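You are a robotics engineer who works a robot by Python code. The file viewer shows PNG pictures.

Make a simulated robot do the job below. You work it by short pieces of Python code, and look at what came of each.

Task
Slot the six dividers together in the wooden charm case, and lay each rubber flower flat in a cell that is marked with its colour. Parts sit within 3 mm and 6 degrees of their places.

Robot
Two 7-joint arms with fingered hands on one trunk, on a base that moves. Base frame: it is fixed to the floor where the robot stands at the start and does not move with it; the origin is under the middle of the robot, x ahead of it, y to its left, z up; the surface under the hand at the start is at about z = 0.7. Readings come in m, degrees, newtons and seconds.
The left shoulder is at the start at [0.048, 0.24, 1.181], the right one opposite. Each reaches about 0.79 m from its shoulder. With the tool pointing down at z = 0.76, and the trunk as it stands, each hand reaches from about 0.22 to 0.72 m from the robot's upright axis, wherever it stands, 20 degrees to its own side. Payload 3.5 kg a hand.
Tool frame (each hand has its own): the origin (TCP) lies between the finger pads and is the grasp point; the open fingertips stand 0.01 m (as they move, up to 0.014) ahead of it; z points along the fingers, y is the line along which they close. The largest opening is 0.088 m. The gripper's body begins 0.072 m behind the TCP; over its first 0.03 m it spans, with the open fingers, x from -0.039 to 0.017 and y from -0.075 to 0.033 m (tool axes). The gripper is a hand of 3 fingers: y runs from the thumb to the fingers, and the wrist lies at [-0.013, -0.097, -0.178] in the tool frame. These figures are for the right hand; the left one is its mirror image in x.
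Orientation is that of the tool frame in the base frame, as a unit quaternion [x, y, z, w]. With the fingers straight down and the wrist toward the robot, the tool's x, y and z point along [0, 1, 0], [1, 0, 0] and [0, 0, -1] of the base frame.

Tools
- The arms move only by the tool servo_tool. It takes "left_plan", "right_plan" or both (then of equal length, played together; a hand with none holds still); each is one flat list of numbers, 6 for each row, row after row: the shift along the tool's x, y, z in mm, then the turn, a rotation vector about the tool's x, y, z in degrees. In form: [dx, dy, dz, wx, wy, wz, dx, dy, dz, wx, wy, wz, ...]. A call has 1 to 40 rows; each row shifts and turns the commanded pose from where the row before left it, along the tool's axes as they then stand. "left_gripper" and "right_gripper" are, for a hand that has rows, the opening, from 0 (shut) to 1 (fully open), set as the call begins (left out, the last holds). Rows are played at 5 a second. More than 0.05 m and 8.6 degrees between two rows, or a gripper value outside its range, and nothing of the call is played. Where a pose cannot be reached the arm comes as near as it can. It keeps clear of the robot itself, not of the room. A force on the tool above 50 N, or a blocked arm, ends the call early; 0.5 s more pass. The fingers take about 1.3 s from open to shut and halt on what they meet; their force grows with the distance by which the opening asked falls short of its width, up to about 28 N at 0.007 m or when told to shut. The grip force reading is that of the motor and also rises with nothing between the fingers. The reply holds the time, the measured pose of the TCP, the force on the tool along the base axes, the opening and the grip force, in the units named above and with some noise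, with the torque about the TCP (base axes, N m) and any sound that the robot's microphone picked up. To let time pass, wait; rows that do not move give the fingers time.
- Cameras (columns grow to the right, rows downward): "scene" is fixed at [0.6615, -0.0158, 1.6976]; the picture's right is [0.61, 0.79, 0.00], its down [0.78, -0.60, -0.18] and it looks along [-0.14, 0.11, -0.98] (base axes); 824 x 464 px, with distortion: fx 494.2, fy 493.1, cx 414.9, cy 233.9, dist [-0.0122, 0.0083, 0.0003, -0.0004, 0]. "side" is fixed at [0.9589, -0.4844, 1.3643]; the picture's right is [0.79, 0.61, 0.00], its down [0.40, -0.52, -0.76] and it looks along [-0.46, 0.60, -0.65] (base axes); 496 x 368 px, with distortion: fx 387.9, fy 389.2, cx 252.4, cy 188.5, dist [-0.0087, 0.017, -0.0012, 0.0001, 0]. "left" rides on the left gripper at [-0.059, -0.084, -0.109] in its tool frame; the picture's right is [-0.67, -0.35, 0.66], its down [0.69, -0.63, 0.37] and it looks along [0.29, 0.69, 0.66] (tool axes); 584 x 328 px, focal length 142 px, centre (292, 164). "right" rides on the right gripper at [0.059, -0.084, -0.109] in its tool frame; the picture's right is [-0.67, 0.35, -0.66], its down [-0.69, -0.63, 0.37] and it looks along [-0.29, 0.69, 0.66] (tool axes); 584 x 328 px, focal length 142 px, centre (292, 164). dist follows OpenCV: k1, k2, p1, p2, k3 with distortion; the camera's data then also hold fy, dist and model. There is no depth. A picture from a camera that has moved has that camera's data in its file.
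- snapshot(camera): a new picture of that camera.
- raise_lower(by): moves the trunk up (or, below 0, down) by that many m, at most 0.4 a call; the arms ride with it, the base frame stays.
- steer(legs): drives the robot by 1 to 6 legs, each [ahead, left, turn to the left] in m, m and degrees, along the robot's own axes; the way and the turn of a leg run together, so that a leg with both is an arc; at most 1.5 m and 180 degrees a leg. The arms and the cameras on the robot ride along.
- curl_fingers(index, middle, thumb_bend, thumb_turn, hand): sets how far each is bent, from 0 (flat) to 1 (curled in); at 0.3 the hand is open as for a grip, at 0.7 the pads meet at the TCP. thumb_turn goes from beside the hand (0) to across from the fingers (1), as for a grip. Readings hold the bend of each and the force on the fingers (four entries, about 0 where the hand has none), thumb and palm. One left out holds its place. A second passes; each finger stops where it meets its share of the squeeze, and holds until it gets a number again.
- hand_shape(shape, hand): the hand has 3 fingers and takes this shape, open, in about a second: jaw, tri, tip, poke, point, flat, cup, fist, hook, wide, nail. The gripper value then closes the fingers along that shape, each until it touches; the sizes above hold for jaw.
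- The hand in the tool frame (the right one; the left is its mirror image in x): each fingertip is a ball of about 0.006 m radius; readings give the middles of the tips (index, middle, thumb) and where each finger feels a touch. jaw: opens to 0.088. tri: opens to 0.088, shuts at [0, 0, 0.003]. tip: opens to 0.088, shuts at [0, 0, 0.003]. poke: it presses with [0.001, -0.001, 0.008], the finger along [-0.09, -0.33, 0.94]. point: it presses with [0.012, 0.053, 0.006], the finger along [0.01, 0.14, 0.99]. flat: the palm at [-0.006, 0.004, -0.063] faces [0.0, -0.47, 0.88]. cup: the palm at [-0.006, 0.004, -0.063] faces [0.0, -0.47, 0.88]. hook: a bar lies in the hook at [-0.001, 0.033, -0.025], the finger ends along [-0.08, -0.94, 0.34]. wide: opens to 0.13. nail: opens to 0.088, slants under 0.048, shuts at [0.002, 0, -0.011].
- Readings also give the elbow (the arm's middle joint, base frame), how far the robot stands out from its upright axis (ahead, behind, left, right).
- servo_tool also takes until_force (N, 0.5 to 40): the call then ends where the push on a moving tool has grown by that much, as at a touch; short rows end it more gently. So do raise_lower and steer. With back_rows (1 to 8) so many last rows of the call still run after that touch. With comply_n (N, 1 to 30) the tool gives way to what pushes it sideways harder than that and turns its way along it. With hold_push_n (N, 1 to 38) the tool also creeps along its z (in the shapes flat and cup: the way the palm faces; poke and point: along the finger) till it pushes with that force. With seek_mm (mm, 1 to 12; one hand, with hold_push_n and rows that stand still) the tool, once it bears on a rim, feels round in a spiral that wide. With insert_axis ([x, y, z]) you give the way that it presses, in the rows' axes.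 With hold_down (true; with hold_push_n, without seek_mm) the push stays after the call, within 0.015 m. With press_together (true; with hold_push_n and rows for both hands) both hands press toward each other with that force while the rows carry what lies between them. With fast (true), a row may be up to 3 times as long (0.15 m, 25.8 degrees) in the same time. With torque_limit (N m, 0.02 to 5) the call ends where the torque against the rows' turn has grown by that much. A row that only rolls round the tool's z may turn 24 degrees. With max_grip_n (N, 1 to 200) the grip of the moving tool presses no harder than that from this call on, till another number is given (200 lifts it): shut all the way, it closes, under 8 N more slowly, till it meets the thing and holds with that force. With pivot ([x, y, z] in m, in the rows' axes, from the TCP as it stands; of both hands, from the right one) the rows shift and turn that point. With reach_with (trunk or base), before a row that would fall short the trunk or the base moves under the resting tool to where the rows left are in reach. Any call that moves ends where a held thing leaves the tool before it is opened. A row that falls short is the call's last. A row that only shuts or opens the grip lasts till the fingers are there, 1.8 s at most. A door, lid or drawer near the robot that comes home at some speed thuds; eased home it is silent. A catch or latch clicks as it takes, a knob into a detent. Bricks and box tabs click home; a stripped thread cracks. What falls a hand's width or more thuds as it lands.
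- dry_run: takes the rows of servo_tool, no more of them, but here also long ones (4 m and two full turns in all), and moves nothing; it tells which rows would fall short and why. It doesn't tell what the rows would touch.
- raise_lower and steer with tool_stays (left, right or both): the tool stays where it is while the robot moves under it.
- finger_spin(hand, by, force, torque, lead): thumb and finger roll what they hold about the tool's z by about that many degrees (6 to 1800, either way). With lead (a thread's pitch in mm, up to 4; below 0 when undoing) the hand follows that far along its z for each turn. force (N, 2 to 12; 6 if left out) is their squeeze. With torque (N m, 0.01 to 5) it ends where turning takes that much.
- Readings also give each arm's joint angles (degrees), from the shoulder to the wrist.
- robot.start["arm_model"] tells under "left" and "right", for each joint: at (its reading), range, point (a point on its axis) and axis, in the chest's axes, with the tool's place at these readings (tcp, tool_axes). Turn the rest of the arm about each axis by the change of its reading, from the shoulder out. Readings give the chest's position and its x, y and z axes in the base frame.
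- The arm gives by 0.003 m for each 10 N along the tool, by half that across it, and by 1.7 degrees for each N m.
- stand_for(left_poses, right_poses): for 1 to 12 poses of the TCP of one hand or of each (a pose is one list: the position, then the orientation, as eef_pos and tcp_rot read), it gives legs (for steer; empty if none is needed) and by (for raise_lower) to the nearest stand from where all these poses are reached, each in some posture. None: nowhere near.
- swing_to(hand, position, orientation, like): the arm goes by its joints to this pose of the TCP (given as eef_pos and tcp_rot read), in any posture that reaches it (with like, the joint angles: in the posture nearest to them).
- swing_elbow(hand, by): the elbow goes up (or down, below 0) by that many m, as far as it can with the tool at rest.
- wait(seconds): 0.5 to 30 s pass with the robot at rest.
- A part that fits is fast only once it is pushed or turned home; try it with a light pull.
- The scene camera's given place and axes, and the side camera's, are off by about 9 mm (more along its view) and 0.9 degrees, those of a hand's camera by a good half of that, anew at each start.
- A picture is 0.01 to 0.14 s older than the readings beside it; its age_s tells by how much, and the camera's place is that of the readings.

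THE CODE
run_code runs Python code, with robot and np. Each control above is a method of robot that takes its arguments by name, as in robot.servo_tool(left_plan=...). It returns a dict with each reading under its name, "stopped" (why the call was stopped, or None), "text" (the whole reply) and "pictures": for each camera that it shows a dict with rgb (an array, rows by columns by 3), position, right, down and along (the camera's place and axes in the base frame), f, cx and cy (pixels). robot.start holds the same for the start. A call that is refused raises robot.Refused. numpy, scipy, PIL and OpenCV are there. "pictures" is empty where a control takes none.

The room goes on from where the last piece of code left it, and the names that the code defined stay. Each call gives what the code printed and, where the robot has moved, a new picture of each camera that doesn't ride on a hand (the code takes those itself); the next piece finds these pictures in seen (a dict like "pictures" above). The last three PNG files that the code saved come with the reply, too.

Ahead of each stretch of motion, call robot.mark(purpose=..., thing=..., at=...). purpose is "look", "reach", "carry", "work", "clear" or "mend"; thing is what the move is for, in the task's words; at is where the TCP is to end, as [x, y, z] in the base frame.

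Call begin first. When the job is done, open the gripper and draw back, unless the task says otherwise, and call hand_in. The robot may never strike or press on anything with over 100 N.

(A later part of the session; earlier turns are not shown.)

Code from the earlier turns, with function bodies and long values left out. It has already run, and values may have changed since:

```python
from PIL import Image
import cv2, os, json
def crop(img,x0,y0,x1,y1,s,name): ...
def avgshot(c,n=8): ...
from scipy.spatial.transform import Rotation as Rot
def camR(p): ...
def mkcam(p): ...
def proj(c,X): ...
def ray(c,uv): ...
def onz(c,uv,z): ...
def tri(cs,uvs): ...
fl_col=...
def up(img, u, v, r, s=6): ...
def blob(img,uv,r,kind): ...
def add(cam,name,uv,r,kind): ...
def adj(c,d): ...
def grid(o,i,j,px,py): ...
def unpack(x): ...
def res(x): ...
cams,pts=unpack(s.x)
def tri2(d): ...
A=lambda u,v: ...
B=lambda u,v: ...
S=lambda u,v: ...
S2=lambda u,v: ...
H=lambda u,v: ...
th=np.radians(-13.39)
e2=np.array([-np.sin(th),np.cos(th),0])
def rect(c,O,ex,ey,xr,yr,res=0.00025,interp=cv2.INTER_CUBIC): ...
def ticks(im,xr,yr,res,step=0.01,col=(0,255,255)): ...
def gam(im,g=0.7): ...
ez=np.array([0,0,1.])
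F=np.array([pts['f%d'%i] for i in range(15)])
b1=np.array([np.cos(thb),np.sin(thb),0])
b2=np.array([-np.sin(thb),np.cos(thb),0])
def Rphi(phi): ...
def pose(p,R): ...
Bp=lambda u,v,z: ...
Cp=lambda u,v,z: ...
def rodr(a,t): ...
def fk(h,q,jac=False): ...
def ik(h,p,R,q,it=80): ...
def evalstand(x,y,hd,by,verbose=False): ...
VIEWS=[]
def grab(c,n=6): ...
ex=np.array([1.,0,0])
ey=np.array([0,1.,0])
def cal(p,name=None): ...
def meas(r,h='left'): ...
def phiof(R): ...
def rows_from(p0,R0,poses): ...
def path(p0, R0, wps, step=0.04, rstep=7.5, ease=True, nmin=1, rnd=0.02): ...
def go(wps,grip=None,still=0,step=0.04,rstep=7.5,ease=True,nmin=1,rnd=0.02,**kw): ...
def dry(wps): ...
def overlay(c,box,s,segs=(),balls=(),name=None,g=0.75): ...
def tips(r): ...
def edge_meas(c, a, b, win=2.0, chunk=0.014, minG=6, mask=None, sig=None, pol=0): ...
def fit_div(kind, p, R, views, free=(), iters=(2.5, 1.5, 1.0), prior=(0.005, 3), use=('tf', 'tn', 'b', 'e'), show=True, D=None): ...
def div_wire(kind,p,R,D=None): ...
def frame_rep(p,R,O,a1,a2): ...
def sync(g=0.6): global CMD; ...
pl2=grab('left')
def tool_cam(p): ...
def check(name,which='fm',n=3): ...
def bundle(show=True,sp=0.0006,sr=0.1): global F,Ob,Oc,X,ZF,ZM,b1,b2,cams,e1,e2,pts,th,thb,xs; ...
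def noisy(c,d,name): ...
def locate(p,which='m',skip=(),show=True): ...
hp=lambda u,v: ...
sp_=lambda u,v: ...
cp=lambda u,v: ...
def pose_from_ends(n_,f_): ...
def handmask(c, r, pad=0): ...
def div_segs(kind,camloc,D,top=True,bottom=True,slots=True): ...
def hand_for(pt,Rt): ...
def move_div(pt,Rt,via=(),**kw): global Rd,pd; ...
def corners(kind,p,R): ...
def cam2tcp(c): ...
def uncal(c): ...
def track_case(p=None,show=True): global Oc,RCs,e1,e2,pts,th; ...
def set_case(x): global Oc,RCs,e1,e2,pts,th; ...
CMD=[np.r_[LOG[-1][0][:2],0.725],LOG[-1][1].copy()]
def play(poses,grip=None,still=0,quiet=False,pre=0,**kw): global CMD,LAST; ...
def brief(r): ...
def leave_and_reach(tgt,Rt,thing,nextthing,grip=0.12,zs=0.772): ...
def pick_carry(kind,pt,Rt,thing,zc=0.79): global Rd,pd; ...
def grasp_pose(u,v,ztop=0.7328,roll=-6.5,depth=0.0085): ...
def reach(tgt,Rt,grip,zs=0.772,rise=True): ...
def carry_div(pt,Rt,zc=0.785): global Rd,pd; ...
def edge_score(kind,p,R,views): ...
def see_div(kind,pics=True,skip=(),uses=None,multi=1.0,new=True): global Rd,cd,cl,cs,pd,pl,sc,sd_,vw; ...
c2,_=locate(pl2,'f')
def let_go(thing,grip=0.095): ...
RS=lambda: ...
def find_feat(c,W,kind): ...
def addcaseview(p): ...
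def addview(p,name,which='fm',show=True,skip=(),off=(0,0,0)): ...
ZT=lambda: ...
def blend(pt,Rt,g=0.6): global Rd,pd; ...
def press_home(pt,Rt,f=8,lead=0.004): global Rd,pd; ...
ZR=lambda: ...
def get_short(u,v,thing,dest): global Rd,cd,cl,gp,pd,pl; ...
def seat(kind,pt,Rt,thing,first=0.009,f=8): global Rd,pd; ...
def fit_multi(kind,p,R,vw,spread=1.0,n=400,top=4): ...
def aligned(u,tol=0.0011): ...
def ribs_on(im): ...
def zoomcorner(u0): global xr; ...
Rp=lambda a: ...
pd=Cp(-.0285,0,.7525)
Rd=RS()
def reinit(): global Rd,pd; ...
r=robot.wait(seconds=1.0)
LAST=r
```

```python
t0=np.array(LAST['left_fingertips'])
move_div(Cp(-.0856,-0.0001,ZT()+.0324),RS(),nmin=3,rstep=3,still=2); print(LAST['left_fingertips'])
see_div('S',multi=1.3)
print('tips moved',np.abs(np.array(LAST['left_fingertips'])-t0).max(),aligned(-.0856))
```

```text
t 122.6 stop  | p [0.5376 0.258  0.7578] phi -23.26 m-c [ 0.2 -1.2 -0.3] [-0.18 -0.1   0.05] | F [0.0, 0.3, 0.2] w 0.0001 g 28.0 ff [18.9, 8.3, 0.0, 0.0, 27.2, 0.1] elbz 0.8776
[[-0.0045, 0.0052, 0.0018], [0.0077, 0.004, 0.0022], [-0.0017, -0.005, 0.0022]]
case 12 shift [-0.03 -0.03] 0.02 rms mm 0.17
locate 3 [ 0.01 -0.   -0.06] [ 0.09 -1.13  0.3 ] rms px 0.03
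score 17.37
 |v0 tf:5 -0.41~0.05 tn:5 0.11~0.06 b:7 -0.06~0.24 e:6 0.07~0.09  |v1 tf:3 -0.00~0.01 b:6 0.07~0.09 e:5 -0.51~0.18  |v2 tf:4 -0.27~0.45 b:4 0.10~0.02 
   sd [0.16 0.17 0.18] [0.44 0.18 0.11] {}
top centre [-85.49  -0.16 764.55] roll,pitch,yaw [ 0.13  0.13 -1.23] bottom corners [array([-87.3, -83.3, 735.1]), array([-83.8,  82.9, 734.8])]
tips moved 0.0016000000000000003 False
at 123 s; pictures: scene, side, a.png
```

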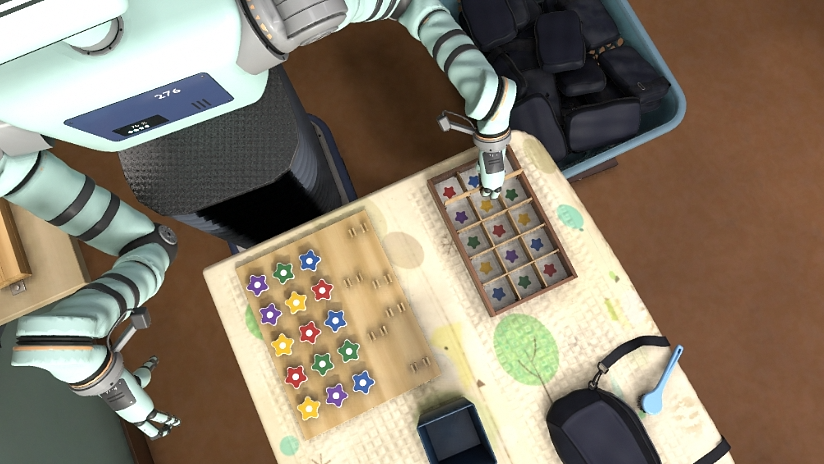

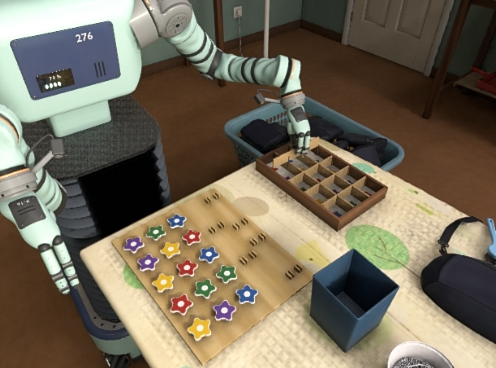

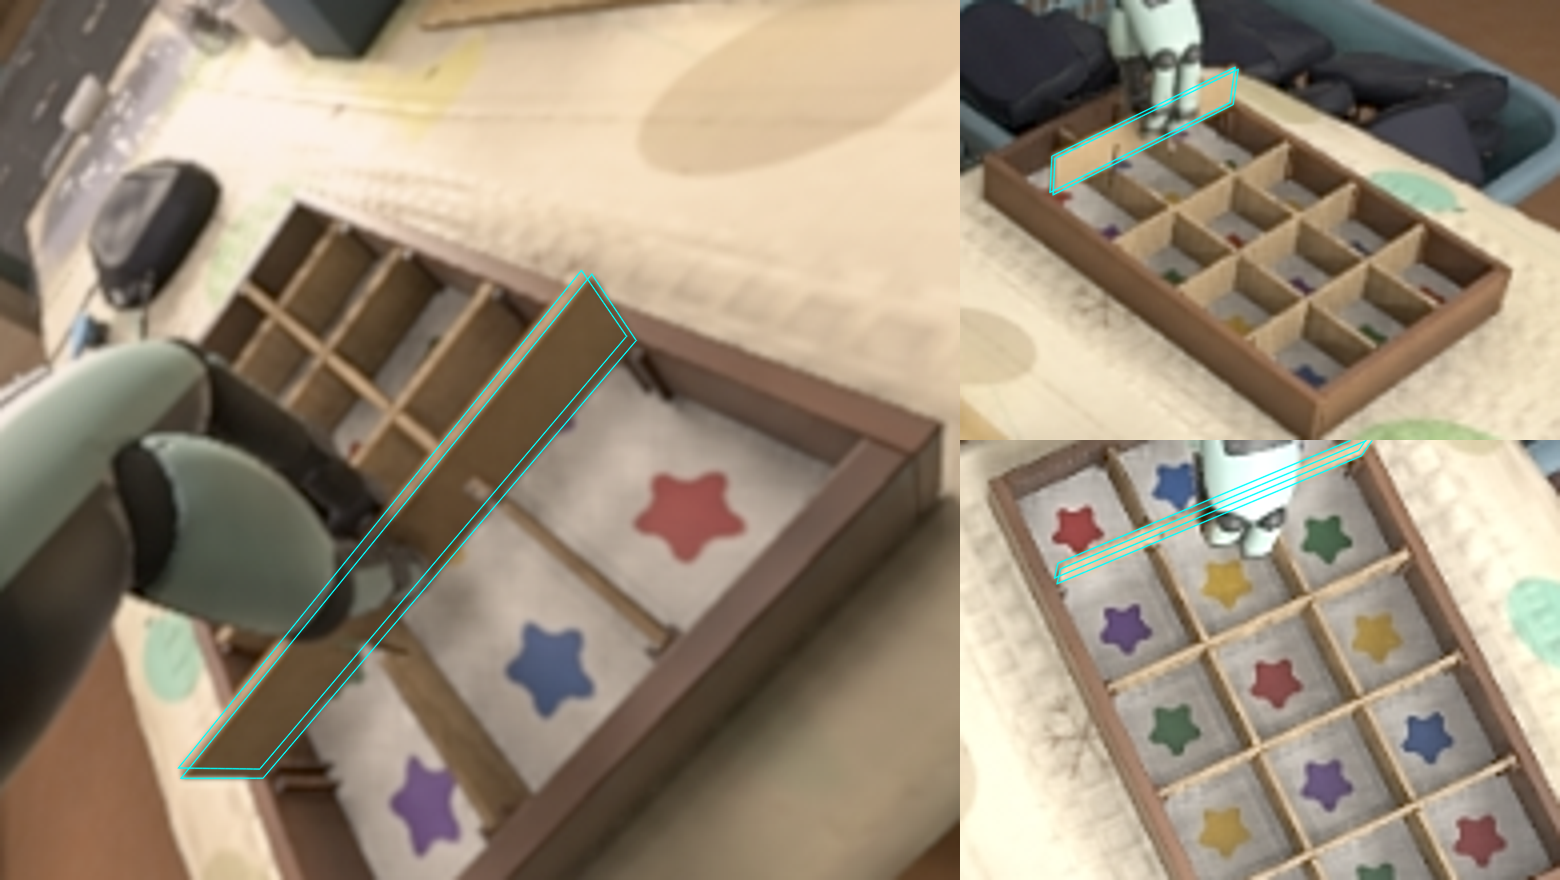

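```python
t0=np.array(LAST['left_fingertips'])
move_div(Cp(-.0856,-0.0001,ZT()+.0308),RS(),nmin=2,rstep=3,still=2); print(LAST['left_fingertips'])
see_div('S',multi=1.0)
mv=np.abs(np.array(LAST['left_fingertips'])-t0).max(); cs_=np.array(corners('S',pd,Rd)); print('tips moved',mv)
if mv<1e-4 and np.abs(cs_[:,0]+85.6).max()<1.0 and abs(cs_[:,1].mean())<0.8:
    if seat('S',Cp(-.0856,-0.0002,ZT()),RS(),'fourth short divider'): see_div('S',multi=.5)
```

```text
t 123.5 stop  | p [0.5374 0.2583 0.7567] phi -22.02 m-c [ 0.1 -1.  -0.4] [-0.05 -0.08  0.05] | F [0.4, 0.0, -1.1] w 0.0001 g 28.1 ff [18.9, 8.3, 0.0, 0.0, 27.2, 0.0] elbz 0.8774
[[-0.0045, 0.0052, 0.0018], [0.0077, 0.004, 0.0022], [-0.0017, -0.005, 0.0022]]
case 12 shift [0.   0.01] -0.003 rms mm 0.17
locate 3 [ 0.01 -0.01 -0.05] [ 0.42 -0.07  0.16] rms px 0.06
score 17.48
 |v0 tf:5 -0.45~0.04 tn:5 0.06~0.03 b:7 -0.02~0.08 e:6 0.05~0.02  |v1 tf:3 -0.09~0.00 b:6 0.04~0.11 e:4 -0.32~0.24  |v2 tf:3 -0.03~0.60 b:4 0.02~0.05 
   sd [0.15 0.15 0.17] [0.34 0.16 0.11] {}
top centre [-86.01   0.32 764.01] roll,pitch,yaw [-0.09 -0.14 -0.07] bottom corners [array([-86.1, -82.7, 734.2]), array([-85.9,  83.5, 734.6])]
tips moved 0.0
t 124.9 stop  | p [0.5373 0.2581 0.7489] phi -22.02 m-c [-0.2 -0.6  0.8] [-0.   -0.1  -0.01] | F [0.2, 1.1, 1.0] w 0.0001 g 28.1 ff [19.7, 7.7, 0.0, 0.0, 27.2, 0.0] elbz 0.8691
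case 13 shift [ 0.02 -0.  ] 0.004 rms mm 0.19
locate 2 [ 0.01 -0.01 -0.04] [ 0.59 -0.51  0.11] rms px 0.04
score 16.19
 |v0 tf:5 -0.42~0.03 tn:5 0.11~0.08 b:7 -0.03~0.09 e:6 0.05~0.25  |v1 tf:4 -0.13~0.04 b:7 0.03~0.11 e:5 -0.21~0.27  |v2 tf:3 -0.15~0.59 b:4 0.01~0.04 
   sd [0.17 0.18 0.2 ] [0.41 0.21 0.12] {}
top centre [-85.58   0.63 756.04] roll,pitch,yaw [-0.11  5.06 -0.19] bottom corners [array([-85.8, -84.8, 733.9]), array([-85.3,  80.8, 719.2])]
not level
at 125 s; pictures: scene, side, a.png
```

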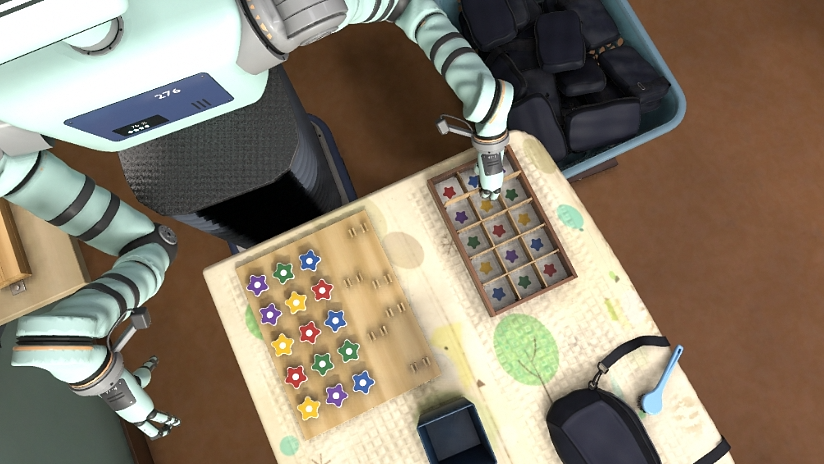

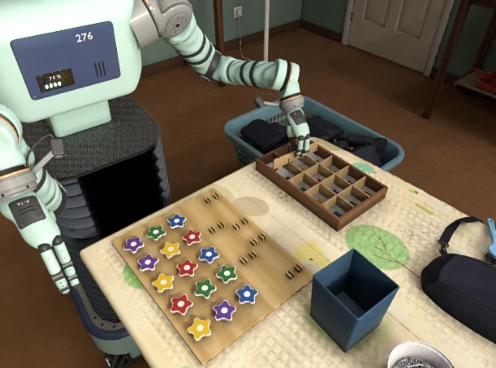

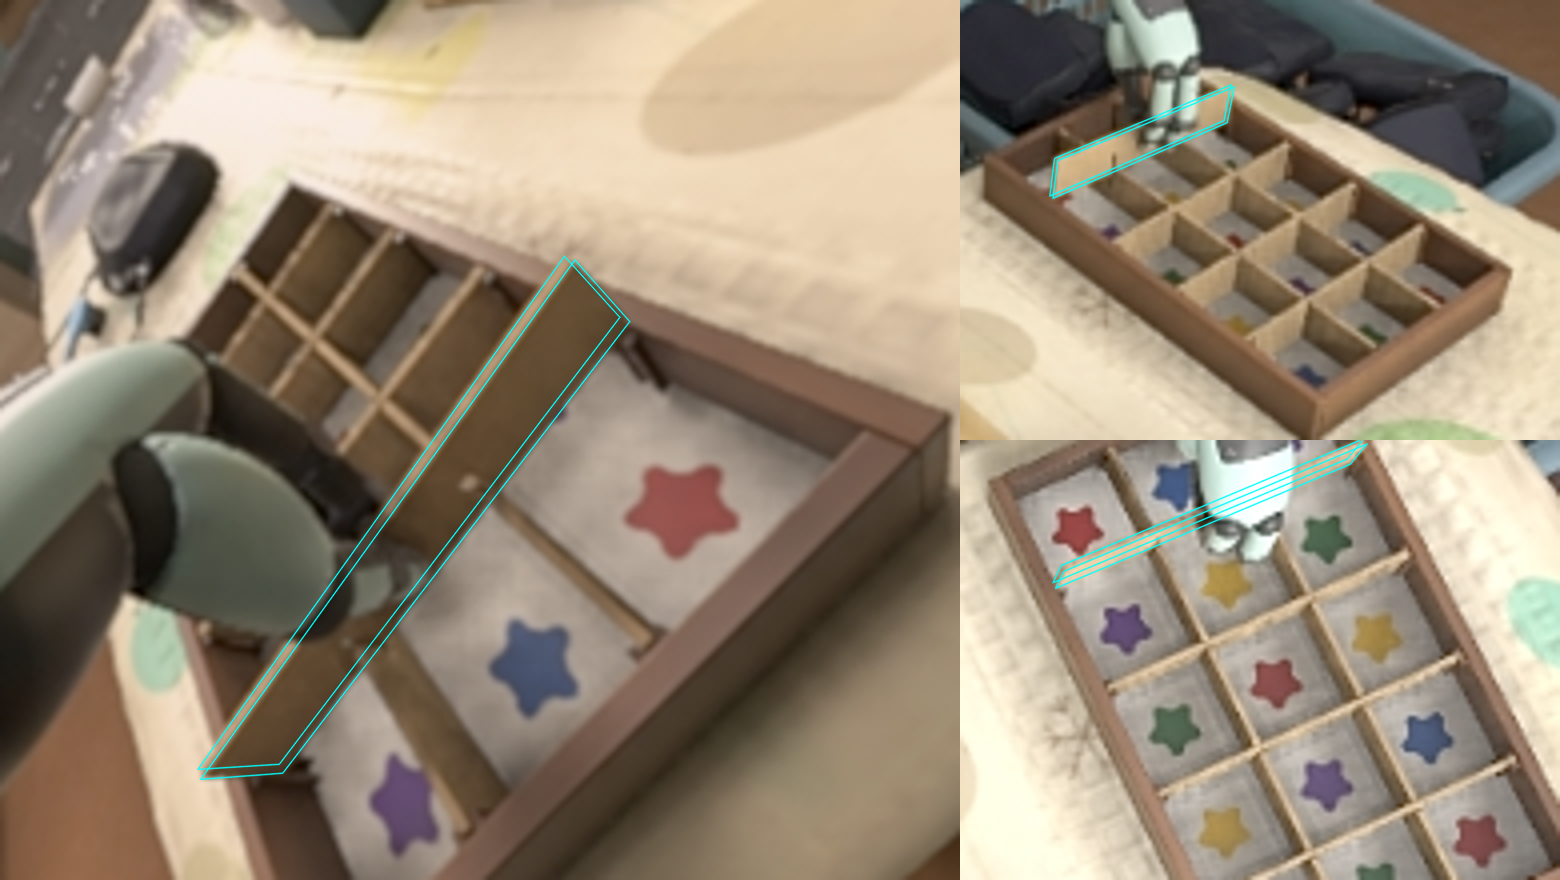

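```python
p0=CMD[0].copy(); R0=CMD[1].copy()
r=play([(p0+0.0008*e2,R0),(p0+0.0016*e2,R0)],still=2,until_force=5)
pd=Cp(-.0856,0,.756); Rd=RS()@Rot.from_euler('y',2,degrees=True).as_matrix()
see_div('S',multi=1.3)
```

```text
t 125.8 stop  | p [0.5383 0.2597 0.7502] phi -22.02 m-c [ 0.4 -0.5  2.1] [-0.   -0.1  -0.01] | F [1.0, -1.0, -0.4] w 0.0001 g 28.2 ff [19.1, 8.0, 0.0, 0.0, 27.0, 0.1] elbz 0.8743
case 13 shift [-0.    0.01] -0.003 rms mm 0.18
locate 2 [ 0.01  0.01 -0.07] [-0.6  -0.4   0.04] rms px 0.05
score 16.41
 |v0 tf:4 -0.09~0.02 tn:5 0.54~0.04 b:6 0.01~0.07 e:5 0.59~0.09  |v1 tf:4 -0.13~0.14 b:6 0.14~0.12 e:5 0.62~0.16  |v2 tf:4 0.08~0.31 b:4 -0.04~0.08 
   sd [0.25 0.21 0.22] [0.41 0.21 0.13] {}
top centre [-84.9    1.31 756.48] roll,pitch,yaw [ 0.64  0.71 -0.37] bottom corners [array([-85.8, -82.1, 727.9]), array([-84.7,  84. , 725.9])]
at 126 s; pictures: scene, side, a.png
```

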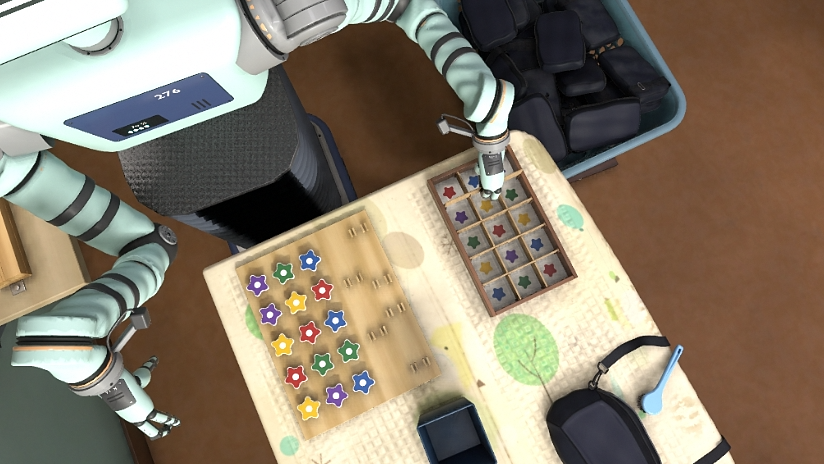

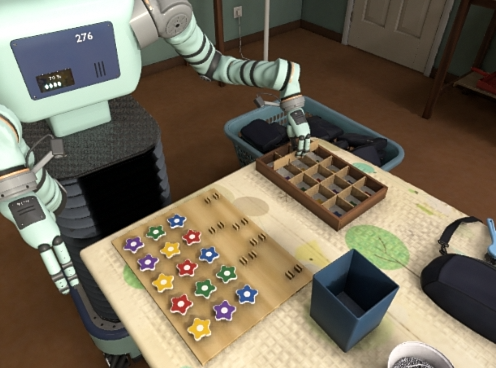

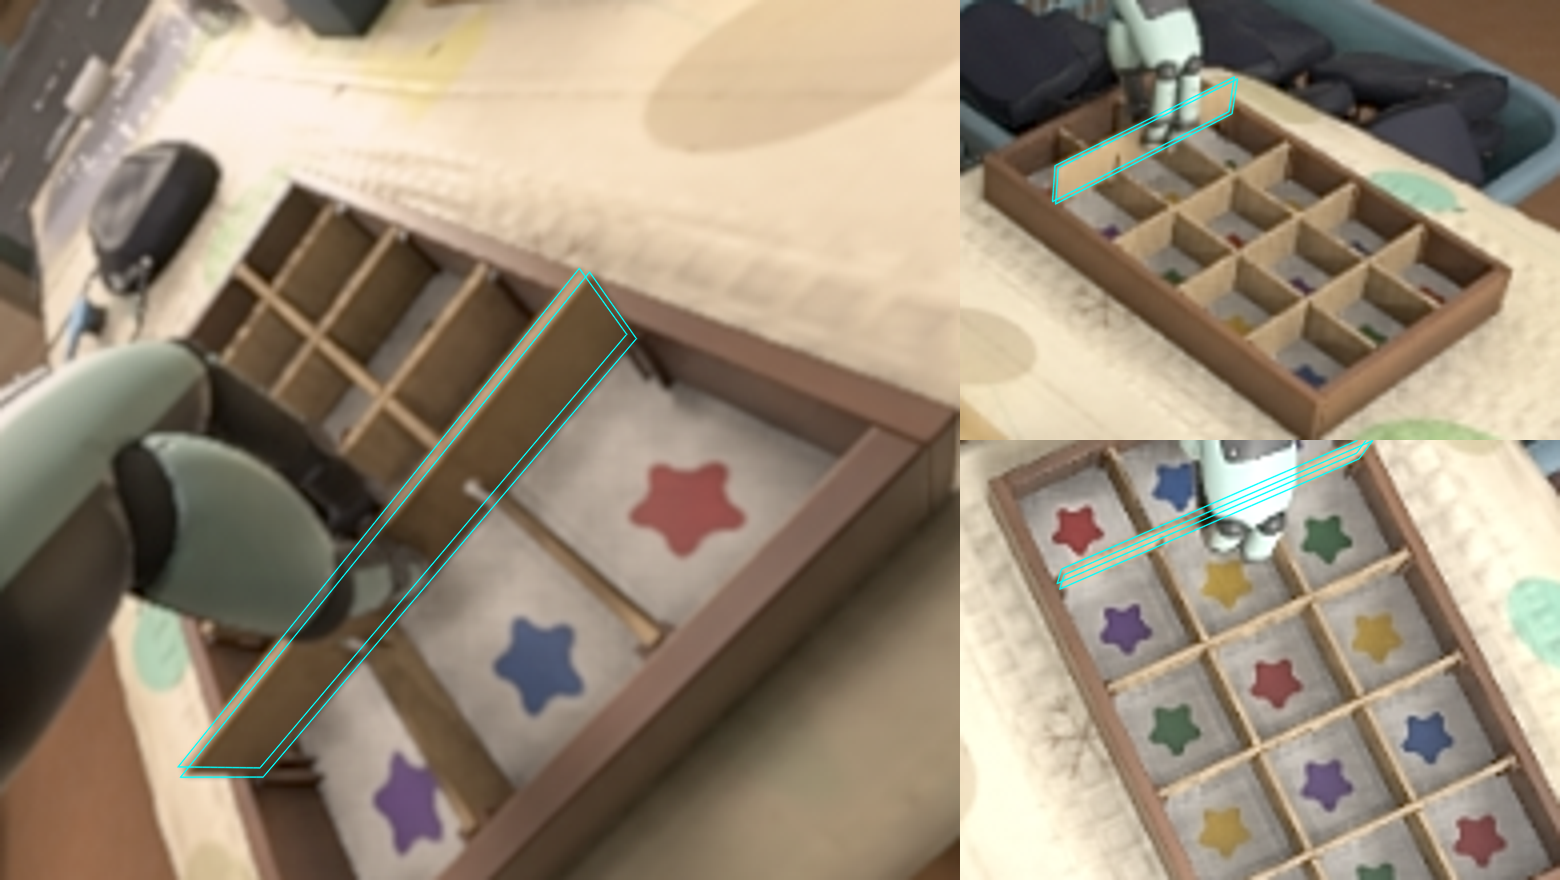

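```python
robot.mark(purpose='work',thing='fourth short divider',at=[CMD[0][0],CMD[0][1],0.726])
blend(Cp(-.0855,0.0003,pd[2]),RS(),.6)
press_home(Cp(-.0855,.0003,0),RS(),lead=0.003)
see_div('S',multi=.6)
```

```text
t 128.4 stop stopped in row 9 (left hand): the force on the tool changed by as much as was asked; the c | p [0.5389 0.2576 0.7236] phi -21.92 m-c [ 1.4 -2.2 -0. ] [ 0.12  0.12 -0.14] | F [-0.2, 0.6, 2.4] w 0.0001 g 28.0 ff [19.6, 7.6, 0.0, 0.1, 27.9, 0.0] elbz 0.8624
case 12 shift [0.01 0.12] -0.037 rms mm 0.18
locate 2 [ 0.01  0.   -0.02] [-0.38 -0.34  0.02] rms px 0.02
score 14.54
 |v0 tf:5 -0.67~0.11 tn:5 0.09~0.02 b:1 0.87~0.00 e:1 -0.23~0.00  |v1 tf:4 0.10~0.08 b:4 0.09~0.18 e:4 -0.67~0.50  |v2 tf:4 -0.13~0.01 b:4 -0.04~0.11 
   sd [0.31 0.24 0.29] [0.87 0.24 0.2 ] {}
top centre [-84.92   2.78 732.44] roll,pitch,yaw [ 0.87 -0.27  0.11] bottom corners [array([-85.2, -80.2, 702.4]), array([-85.5,  86. , 703.2])]
at 128 s; pictures: scene, side, a.png
```

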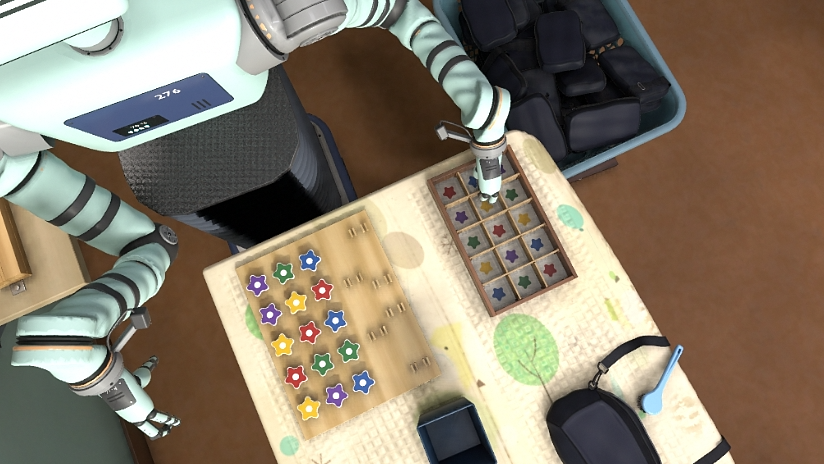

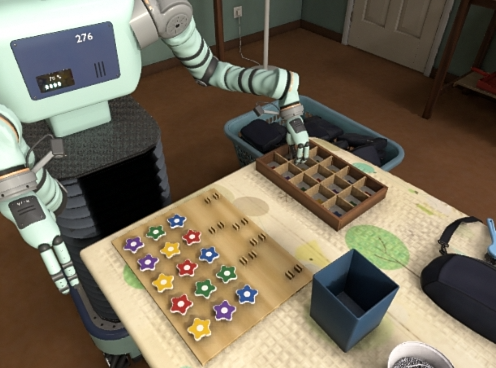

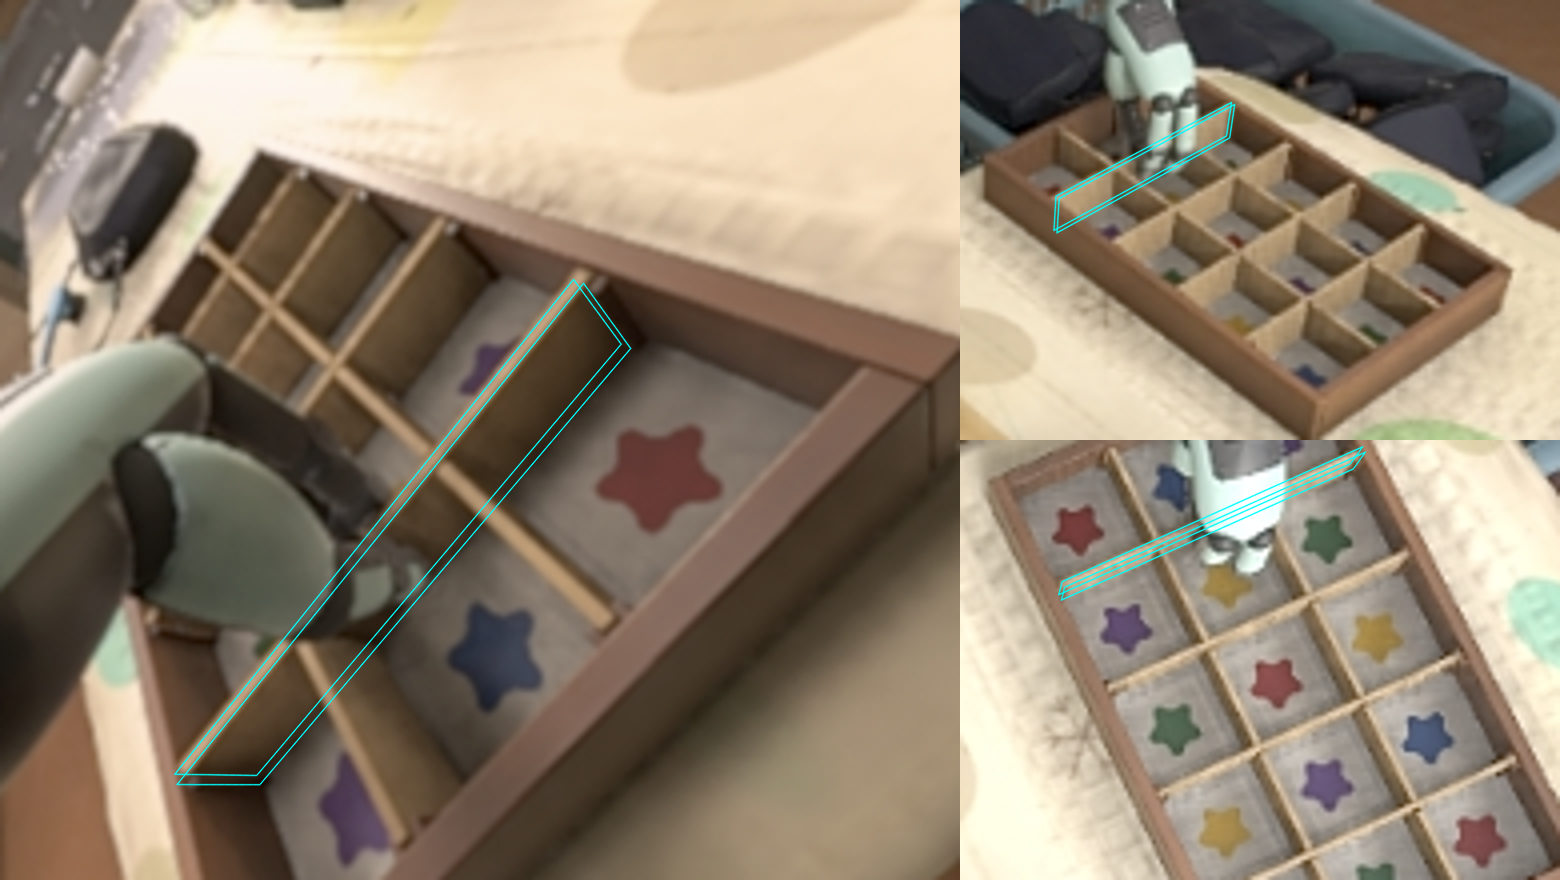

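```python
c3,_=locate(VIEWS[3],'f'); c4,_=locate(VIEWS[2],'f')
def radial(c,W,z,rs=0.0001):
    th_=np.radians(np.arange(0,360,2)); rr=np.arange(0.008,0.030,rs)
    Pp=np.r_[W[:2],z]+rr[None,:,None]*np.stack([np.cos(th_),np.sin(th_),0*th_],1)[:,None,:]
    uv=proj(c,Pp.reshape(-1,3)).reshape(len(th_),len(rr),2).astype(np.float32)
    return th_,rr,cv2.remap(c['rgb'],uv[...,0],uv[...,1],cv2.INTER_CUBIC)
ims=[]
for c,i in[(c4,2),(c4,5),(c3,4),(c3,3)]:
    xr=(-.035,.035); ims.append(ticks(rect(c,np.r_[F[i][:2],ZF-0.001],b1,b2,xr,xr,.0001),xr,xr,.0001,step=.005)[:700,:700])
Image.fromarray(np.vstack([np.hstack(ims[:2]),np.hstack(ims[2:])])).save('a.png')
crop(gam(pl2['rgb'],.55),240,50,400,170,9,'b.png')
print(c2['t'],c4['t'],c3['t'])
```

```text
locate 11 [ 0.01 -0.    0.07] [ 0.63  0.43 -0.06] rms px 0.03
locate 13 [-0.02  0.02  0.14] [-0.1   0.01 -0.13] rms px 0.04
[0.5395 0.0136 0.8401] [ 0.4711 -0.073   0.9599] [ 0.4568 -0.2972  1.0165]
at 128 s; pictures: a.png, b.png
```

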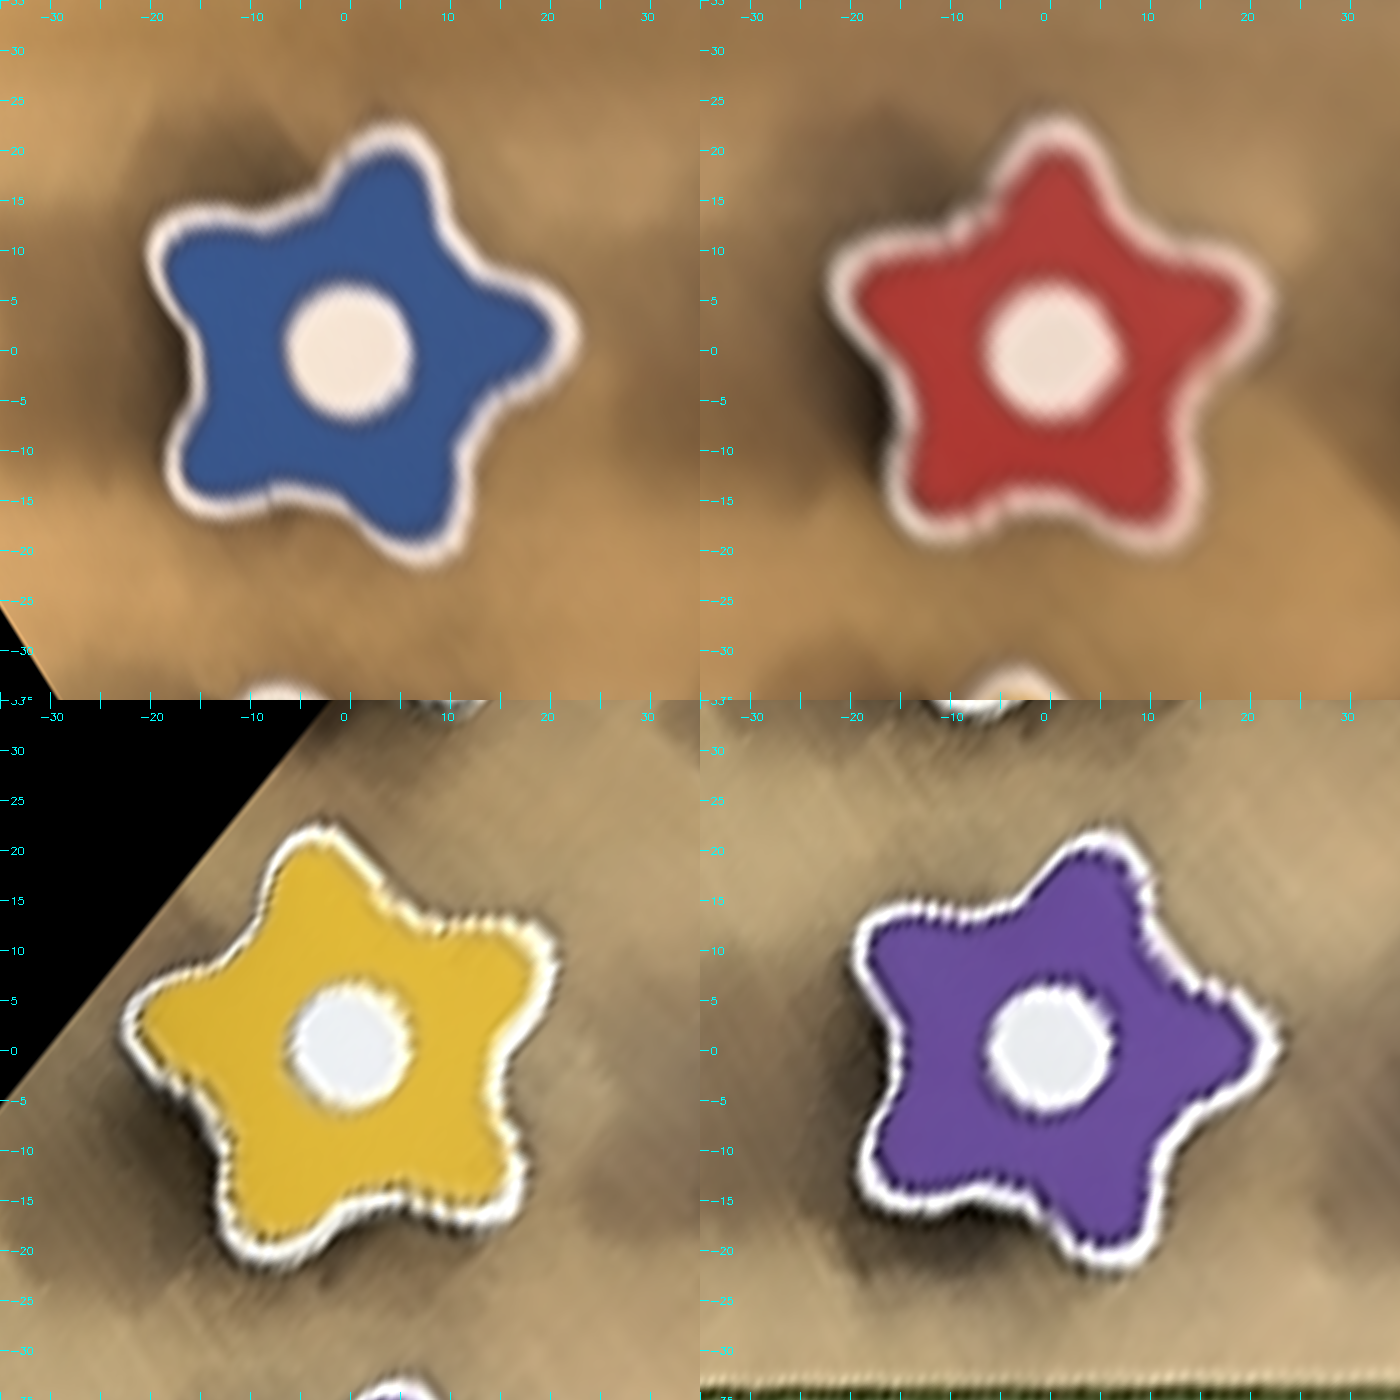

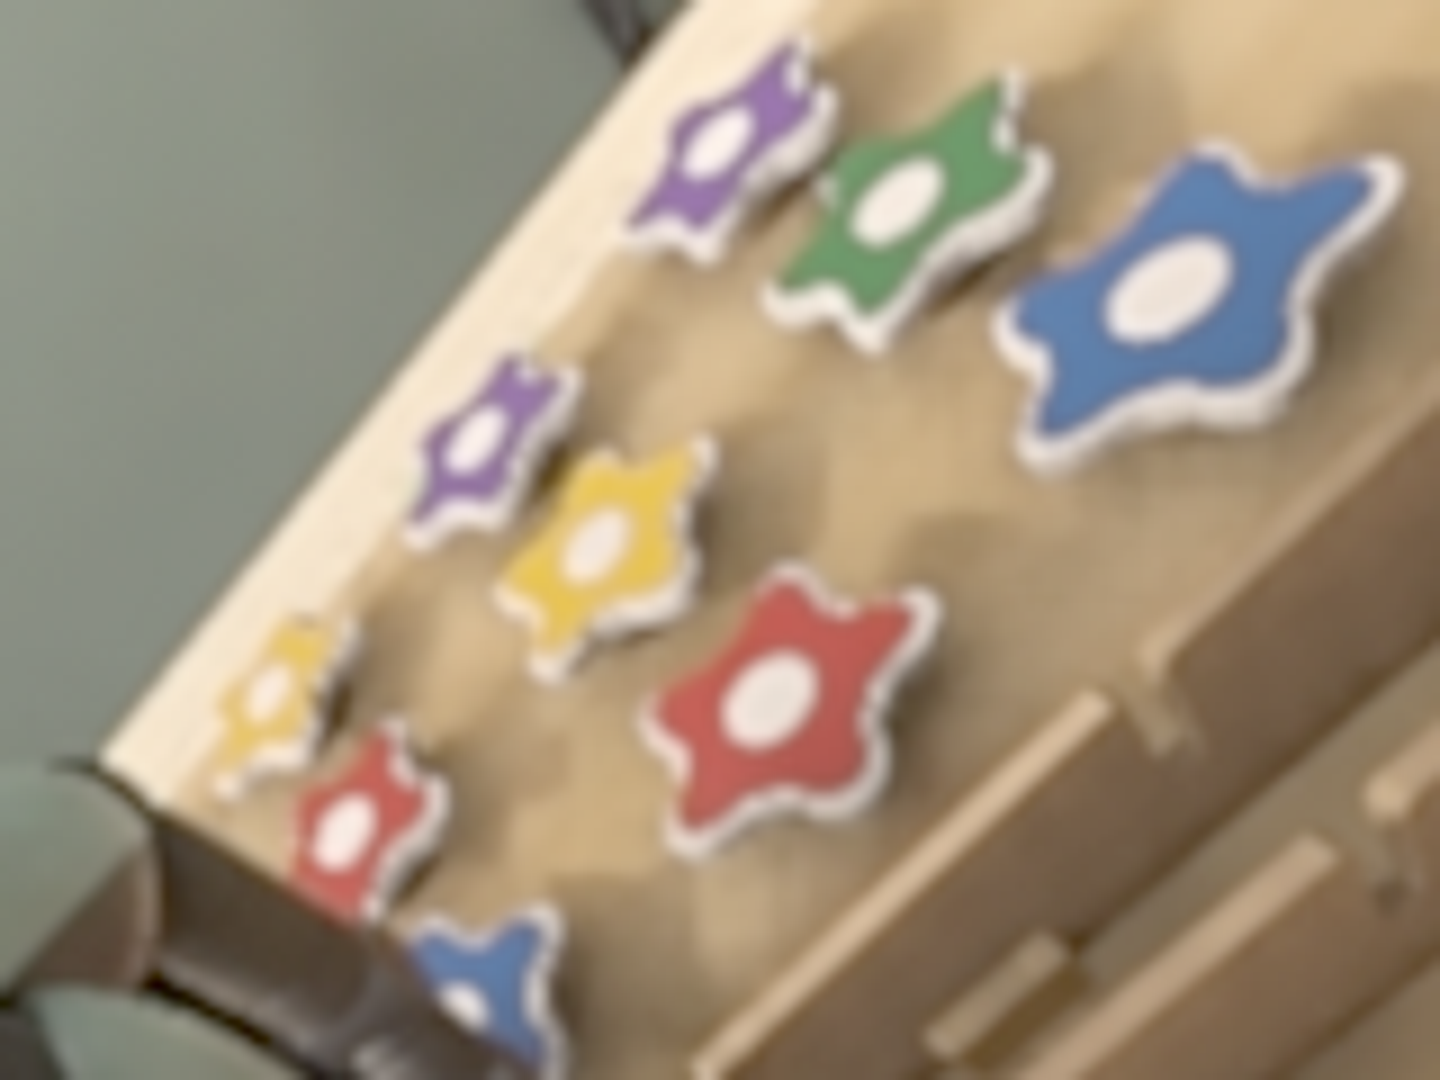

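```python
CMD[0]+=np.array([.0004,-.0008,-.0006])
let_go('fourth short divider',grip=0.12); sync(.2)
def flower_pose(c,W,z=None):
    # centre and petal angle (deg, base frame, mod 72) from the coloured part
    z=z or W[2]; R=0.03; rs=0.0004
    im=rect(c,np.r_[W[:2],z],ex,ey,(-R,R+rs/2),(-R-rs/2,R),rs).astype(float); n=im.shape[0]//2
    yy,xx=np.mgrid[:im.shape[0],:im.shape[1]]; X_=(xx-n)*rs; Y_=-(yy-n)*rs; rr=np.hypot(X_,Y_)
    fg=np.median(im[(rr>.009)&(rr<.012)],0); d=np.linalg.norm(im-fg,axis=2)
    m=np.clip(1.5-d/55,0,1)*(rr>.014)*(rr<.0215)
    a=np.angle((m*np.exp(5j*np.arctan2(Y_,X_))).sum())/5
    return np.degrees(a)%72
sc=grab('scene'); cs=cal(sc); cd=cal(grab('side')); cr,_=locate(grab('right'),'f',show=False)
FL={}
for i in range(15):
    f=find_feat(cs,pts['f%d'%i],'f'); W=f[1]; pts['f%d'%i]=W
    FL[i]=dict(p=W,a=flower_pose(cs,W,ZF-.0007),col=fl_col[i]); print(i,fl_col[i],W,round(FL[i]['a'],1),round(flower_pose(cd,W,ZF-.0007),1),round(flower_pose(cams['scene'],F[i],ZF-.0007),1))
track_case(sc)
robot.mark(purpose='reach',thing='red flower',at=list(FL[5]['p']))
print(CMD[0],phiof(CMD[1]))
```

```text
0 purple [ 0.4182 -0.208   0.7176] 35.6 34.9 36.5
1 green [ 0.43   -0.1539  0.7176] 29.8 28.0 30.4
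2 blue [ 0.4418 -0.1003  0.7176] 64.0 64.5 64.6
3 purple [ 0.4809 -0.2214  0.7176] 62.7 60.8 62.4
4 yellow [ 0.4927 -0.1676  0.7176] 15.7 16.6 15.8
5 red [ 0.5041 -0.1138  0.7176] 3.9 2.6 3.1
6 yellow [ 0.5436 -0.2349  0.7176] 7.2 6.9 7.1
7 red [ 0.5551 -0.1812  0.7176] 59.1 58.0 59.0
8 blue [ 0.567  -0.1273  0.7176] 32.7 32.8 32.9
9 red [ 0.606  -0.2484  0.7176] 42.7 40.4 42.3
10 green [ 0.6176 -0.1946  0.7176] 39.0 38.2 39.2
11 green [ 0.6295 -0.1407  0.7176] 12.2 11.3 11.8
12 yellow [ 0.6687 -0.2619  0.7176] 9.7 10.2 10.0
13 purple [ 0.6802 -0.208   0.7176] 52.5 52.5 52.4
14 blue [ 0.692  -0.1541  0.7176] 55.9 55.5 55.8
case 13 shift [0.02 0.03] -0.006 rms mm 0.18
[0.5381 0.259  0.7485] -21.830372929558795
at 130 s; pictures: scene, side
```

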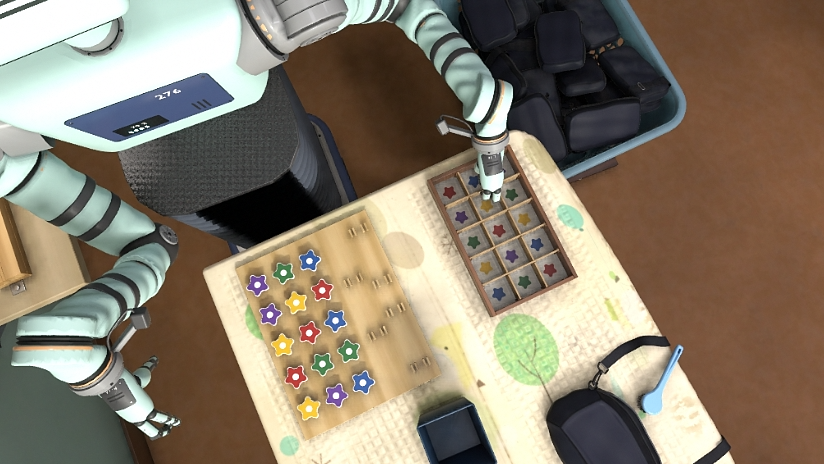

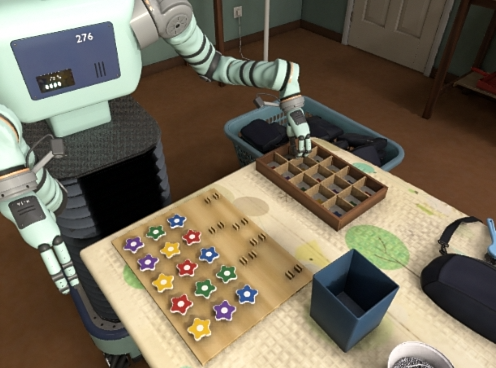

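```python
def pick_phi(i,mid=-49.):
    return (FL[i]['a']-90-mid+36)%72-36+mid
OFFX=0.0067
i=5; phi=pick_phi(i); Rg=Rphi(phi); gp=FL[i]['p']-OFFX*Rg[:,0]; print(phi,gp)
p0=CMD[0].copy()
r=go([(np.r_[p0[:2],.768],CMD[1]),(np.r_[gp[:2],.772],Rg)],step=0.045)
r=robot.hand_shape(shape='tip',hand='left'); LAST=r; print(r['left_fingertips'],r['left_width'],r['left_bend'])
r=go([(np.r_[gp[:2],.738],Rg)],grip=0.45,step=0.01,ease=False,still=1); print(r['left_fingertips'],r['left_bend'])
pl=grab('left'); cl,_=locate(pl,'f'); sd_=grab('side'); cd=cal(sd_); pr=grab('right'); cr,_=locate(pr,'f')
overlay(cl,(220,100,380,260),6,balls=tips(LAST),name='a.png',g=.6)
q=proj(cd,CMD[0])[0].astype(int); overlay(cd,(q[0]-40,q[1]-55,q[0]+40,q[1]+25),12,balls=tips(LAST),name='b.png',g=.6)
crop(gam(pr['rgb']),0,0,292,328,3,'c.png')
```

```text
-14.073703708427445 [ 0.5025 -0.1203  0.7176]
t 133.6 stop  | p [ 0.5027 -0.1202  0.7738] phi -14.22 m-c [0.2 0.1 1.8] [-0.   -0.   -0.15] | F [0.3, 1.0, -0.4] w 0.0105 g 0.0 ff [0.0, 0.0, 0.0, 0.0, 0.0, 0.0] elbz 0.7963
[[0.0, 0.0478, 0.0032], [0.0083, -0.0041, -0.037], [0.0001, -0.0488, 0.0017]] 0.0805 [0.32, 0.91, 0.33, 0.98]
t 135.8 stop  | p [ 0.5029 -0.1203  0.7386] phi -14.22 m-c [0.4 0.  0.6] [-0.   -0.   -0.15] | F [-0.4, 0.7, 0.2] w 0.0395 g 0.2 ff [0.0, 0.0, 0.1, 0.0, 0.0, 0.0] elbz 0.8014
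[[0.0006, 0.0257, 0.0027], [0.0083, -0.003, -0.0398], [-0.0003, -0.0261, 0.0013]] [0.52, 0.93, 0.52, 1.0]
locate 11 [-0.03  0.15  0.03] [-1.71  0.39 -0.32] rms px 0.18
locate 11 [ 0.08 -0.01  0.15] [-0.62  0.23 -0.88] rms px 0.07
at 136 s; pictures: scene, side, a.png, b.png, c.png
```

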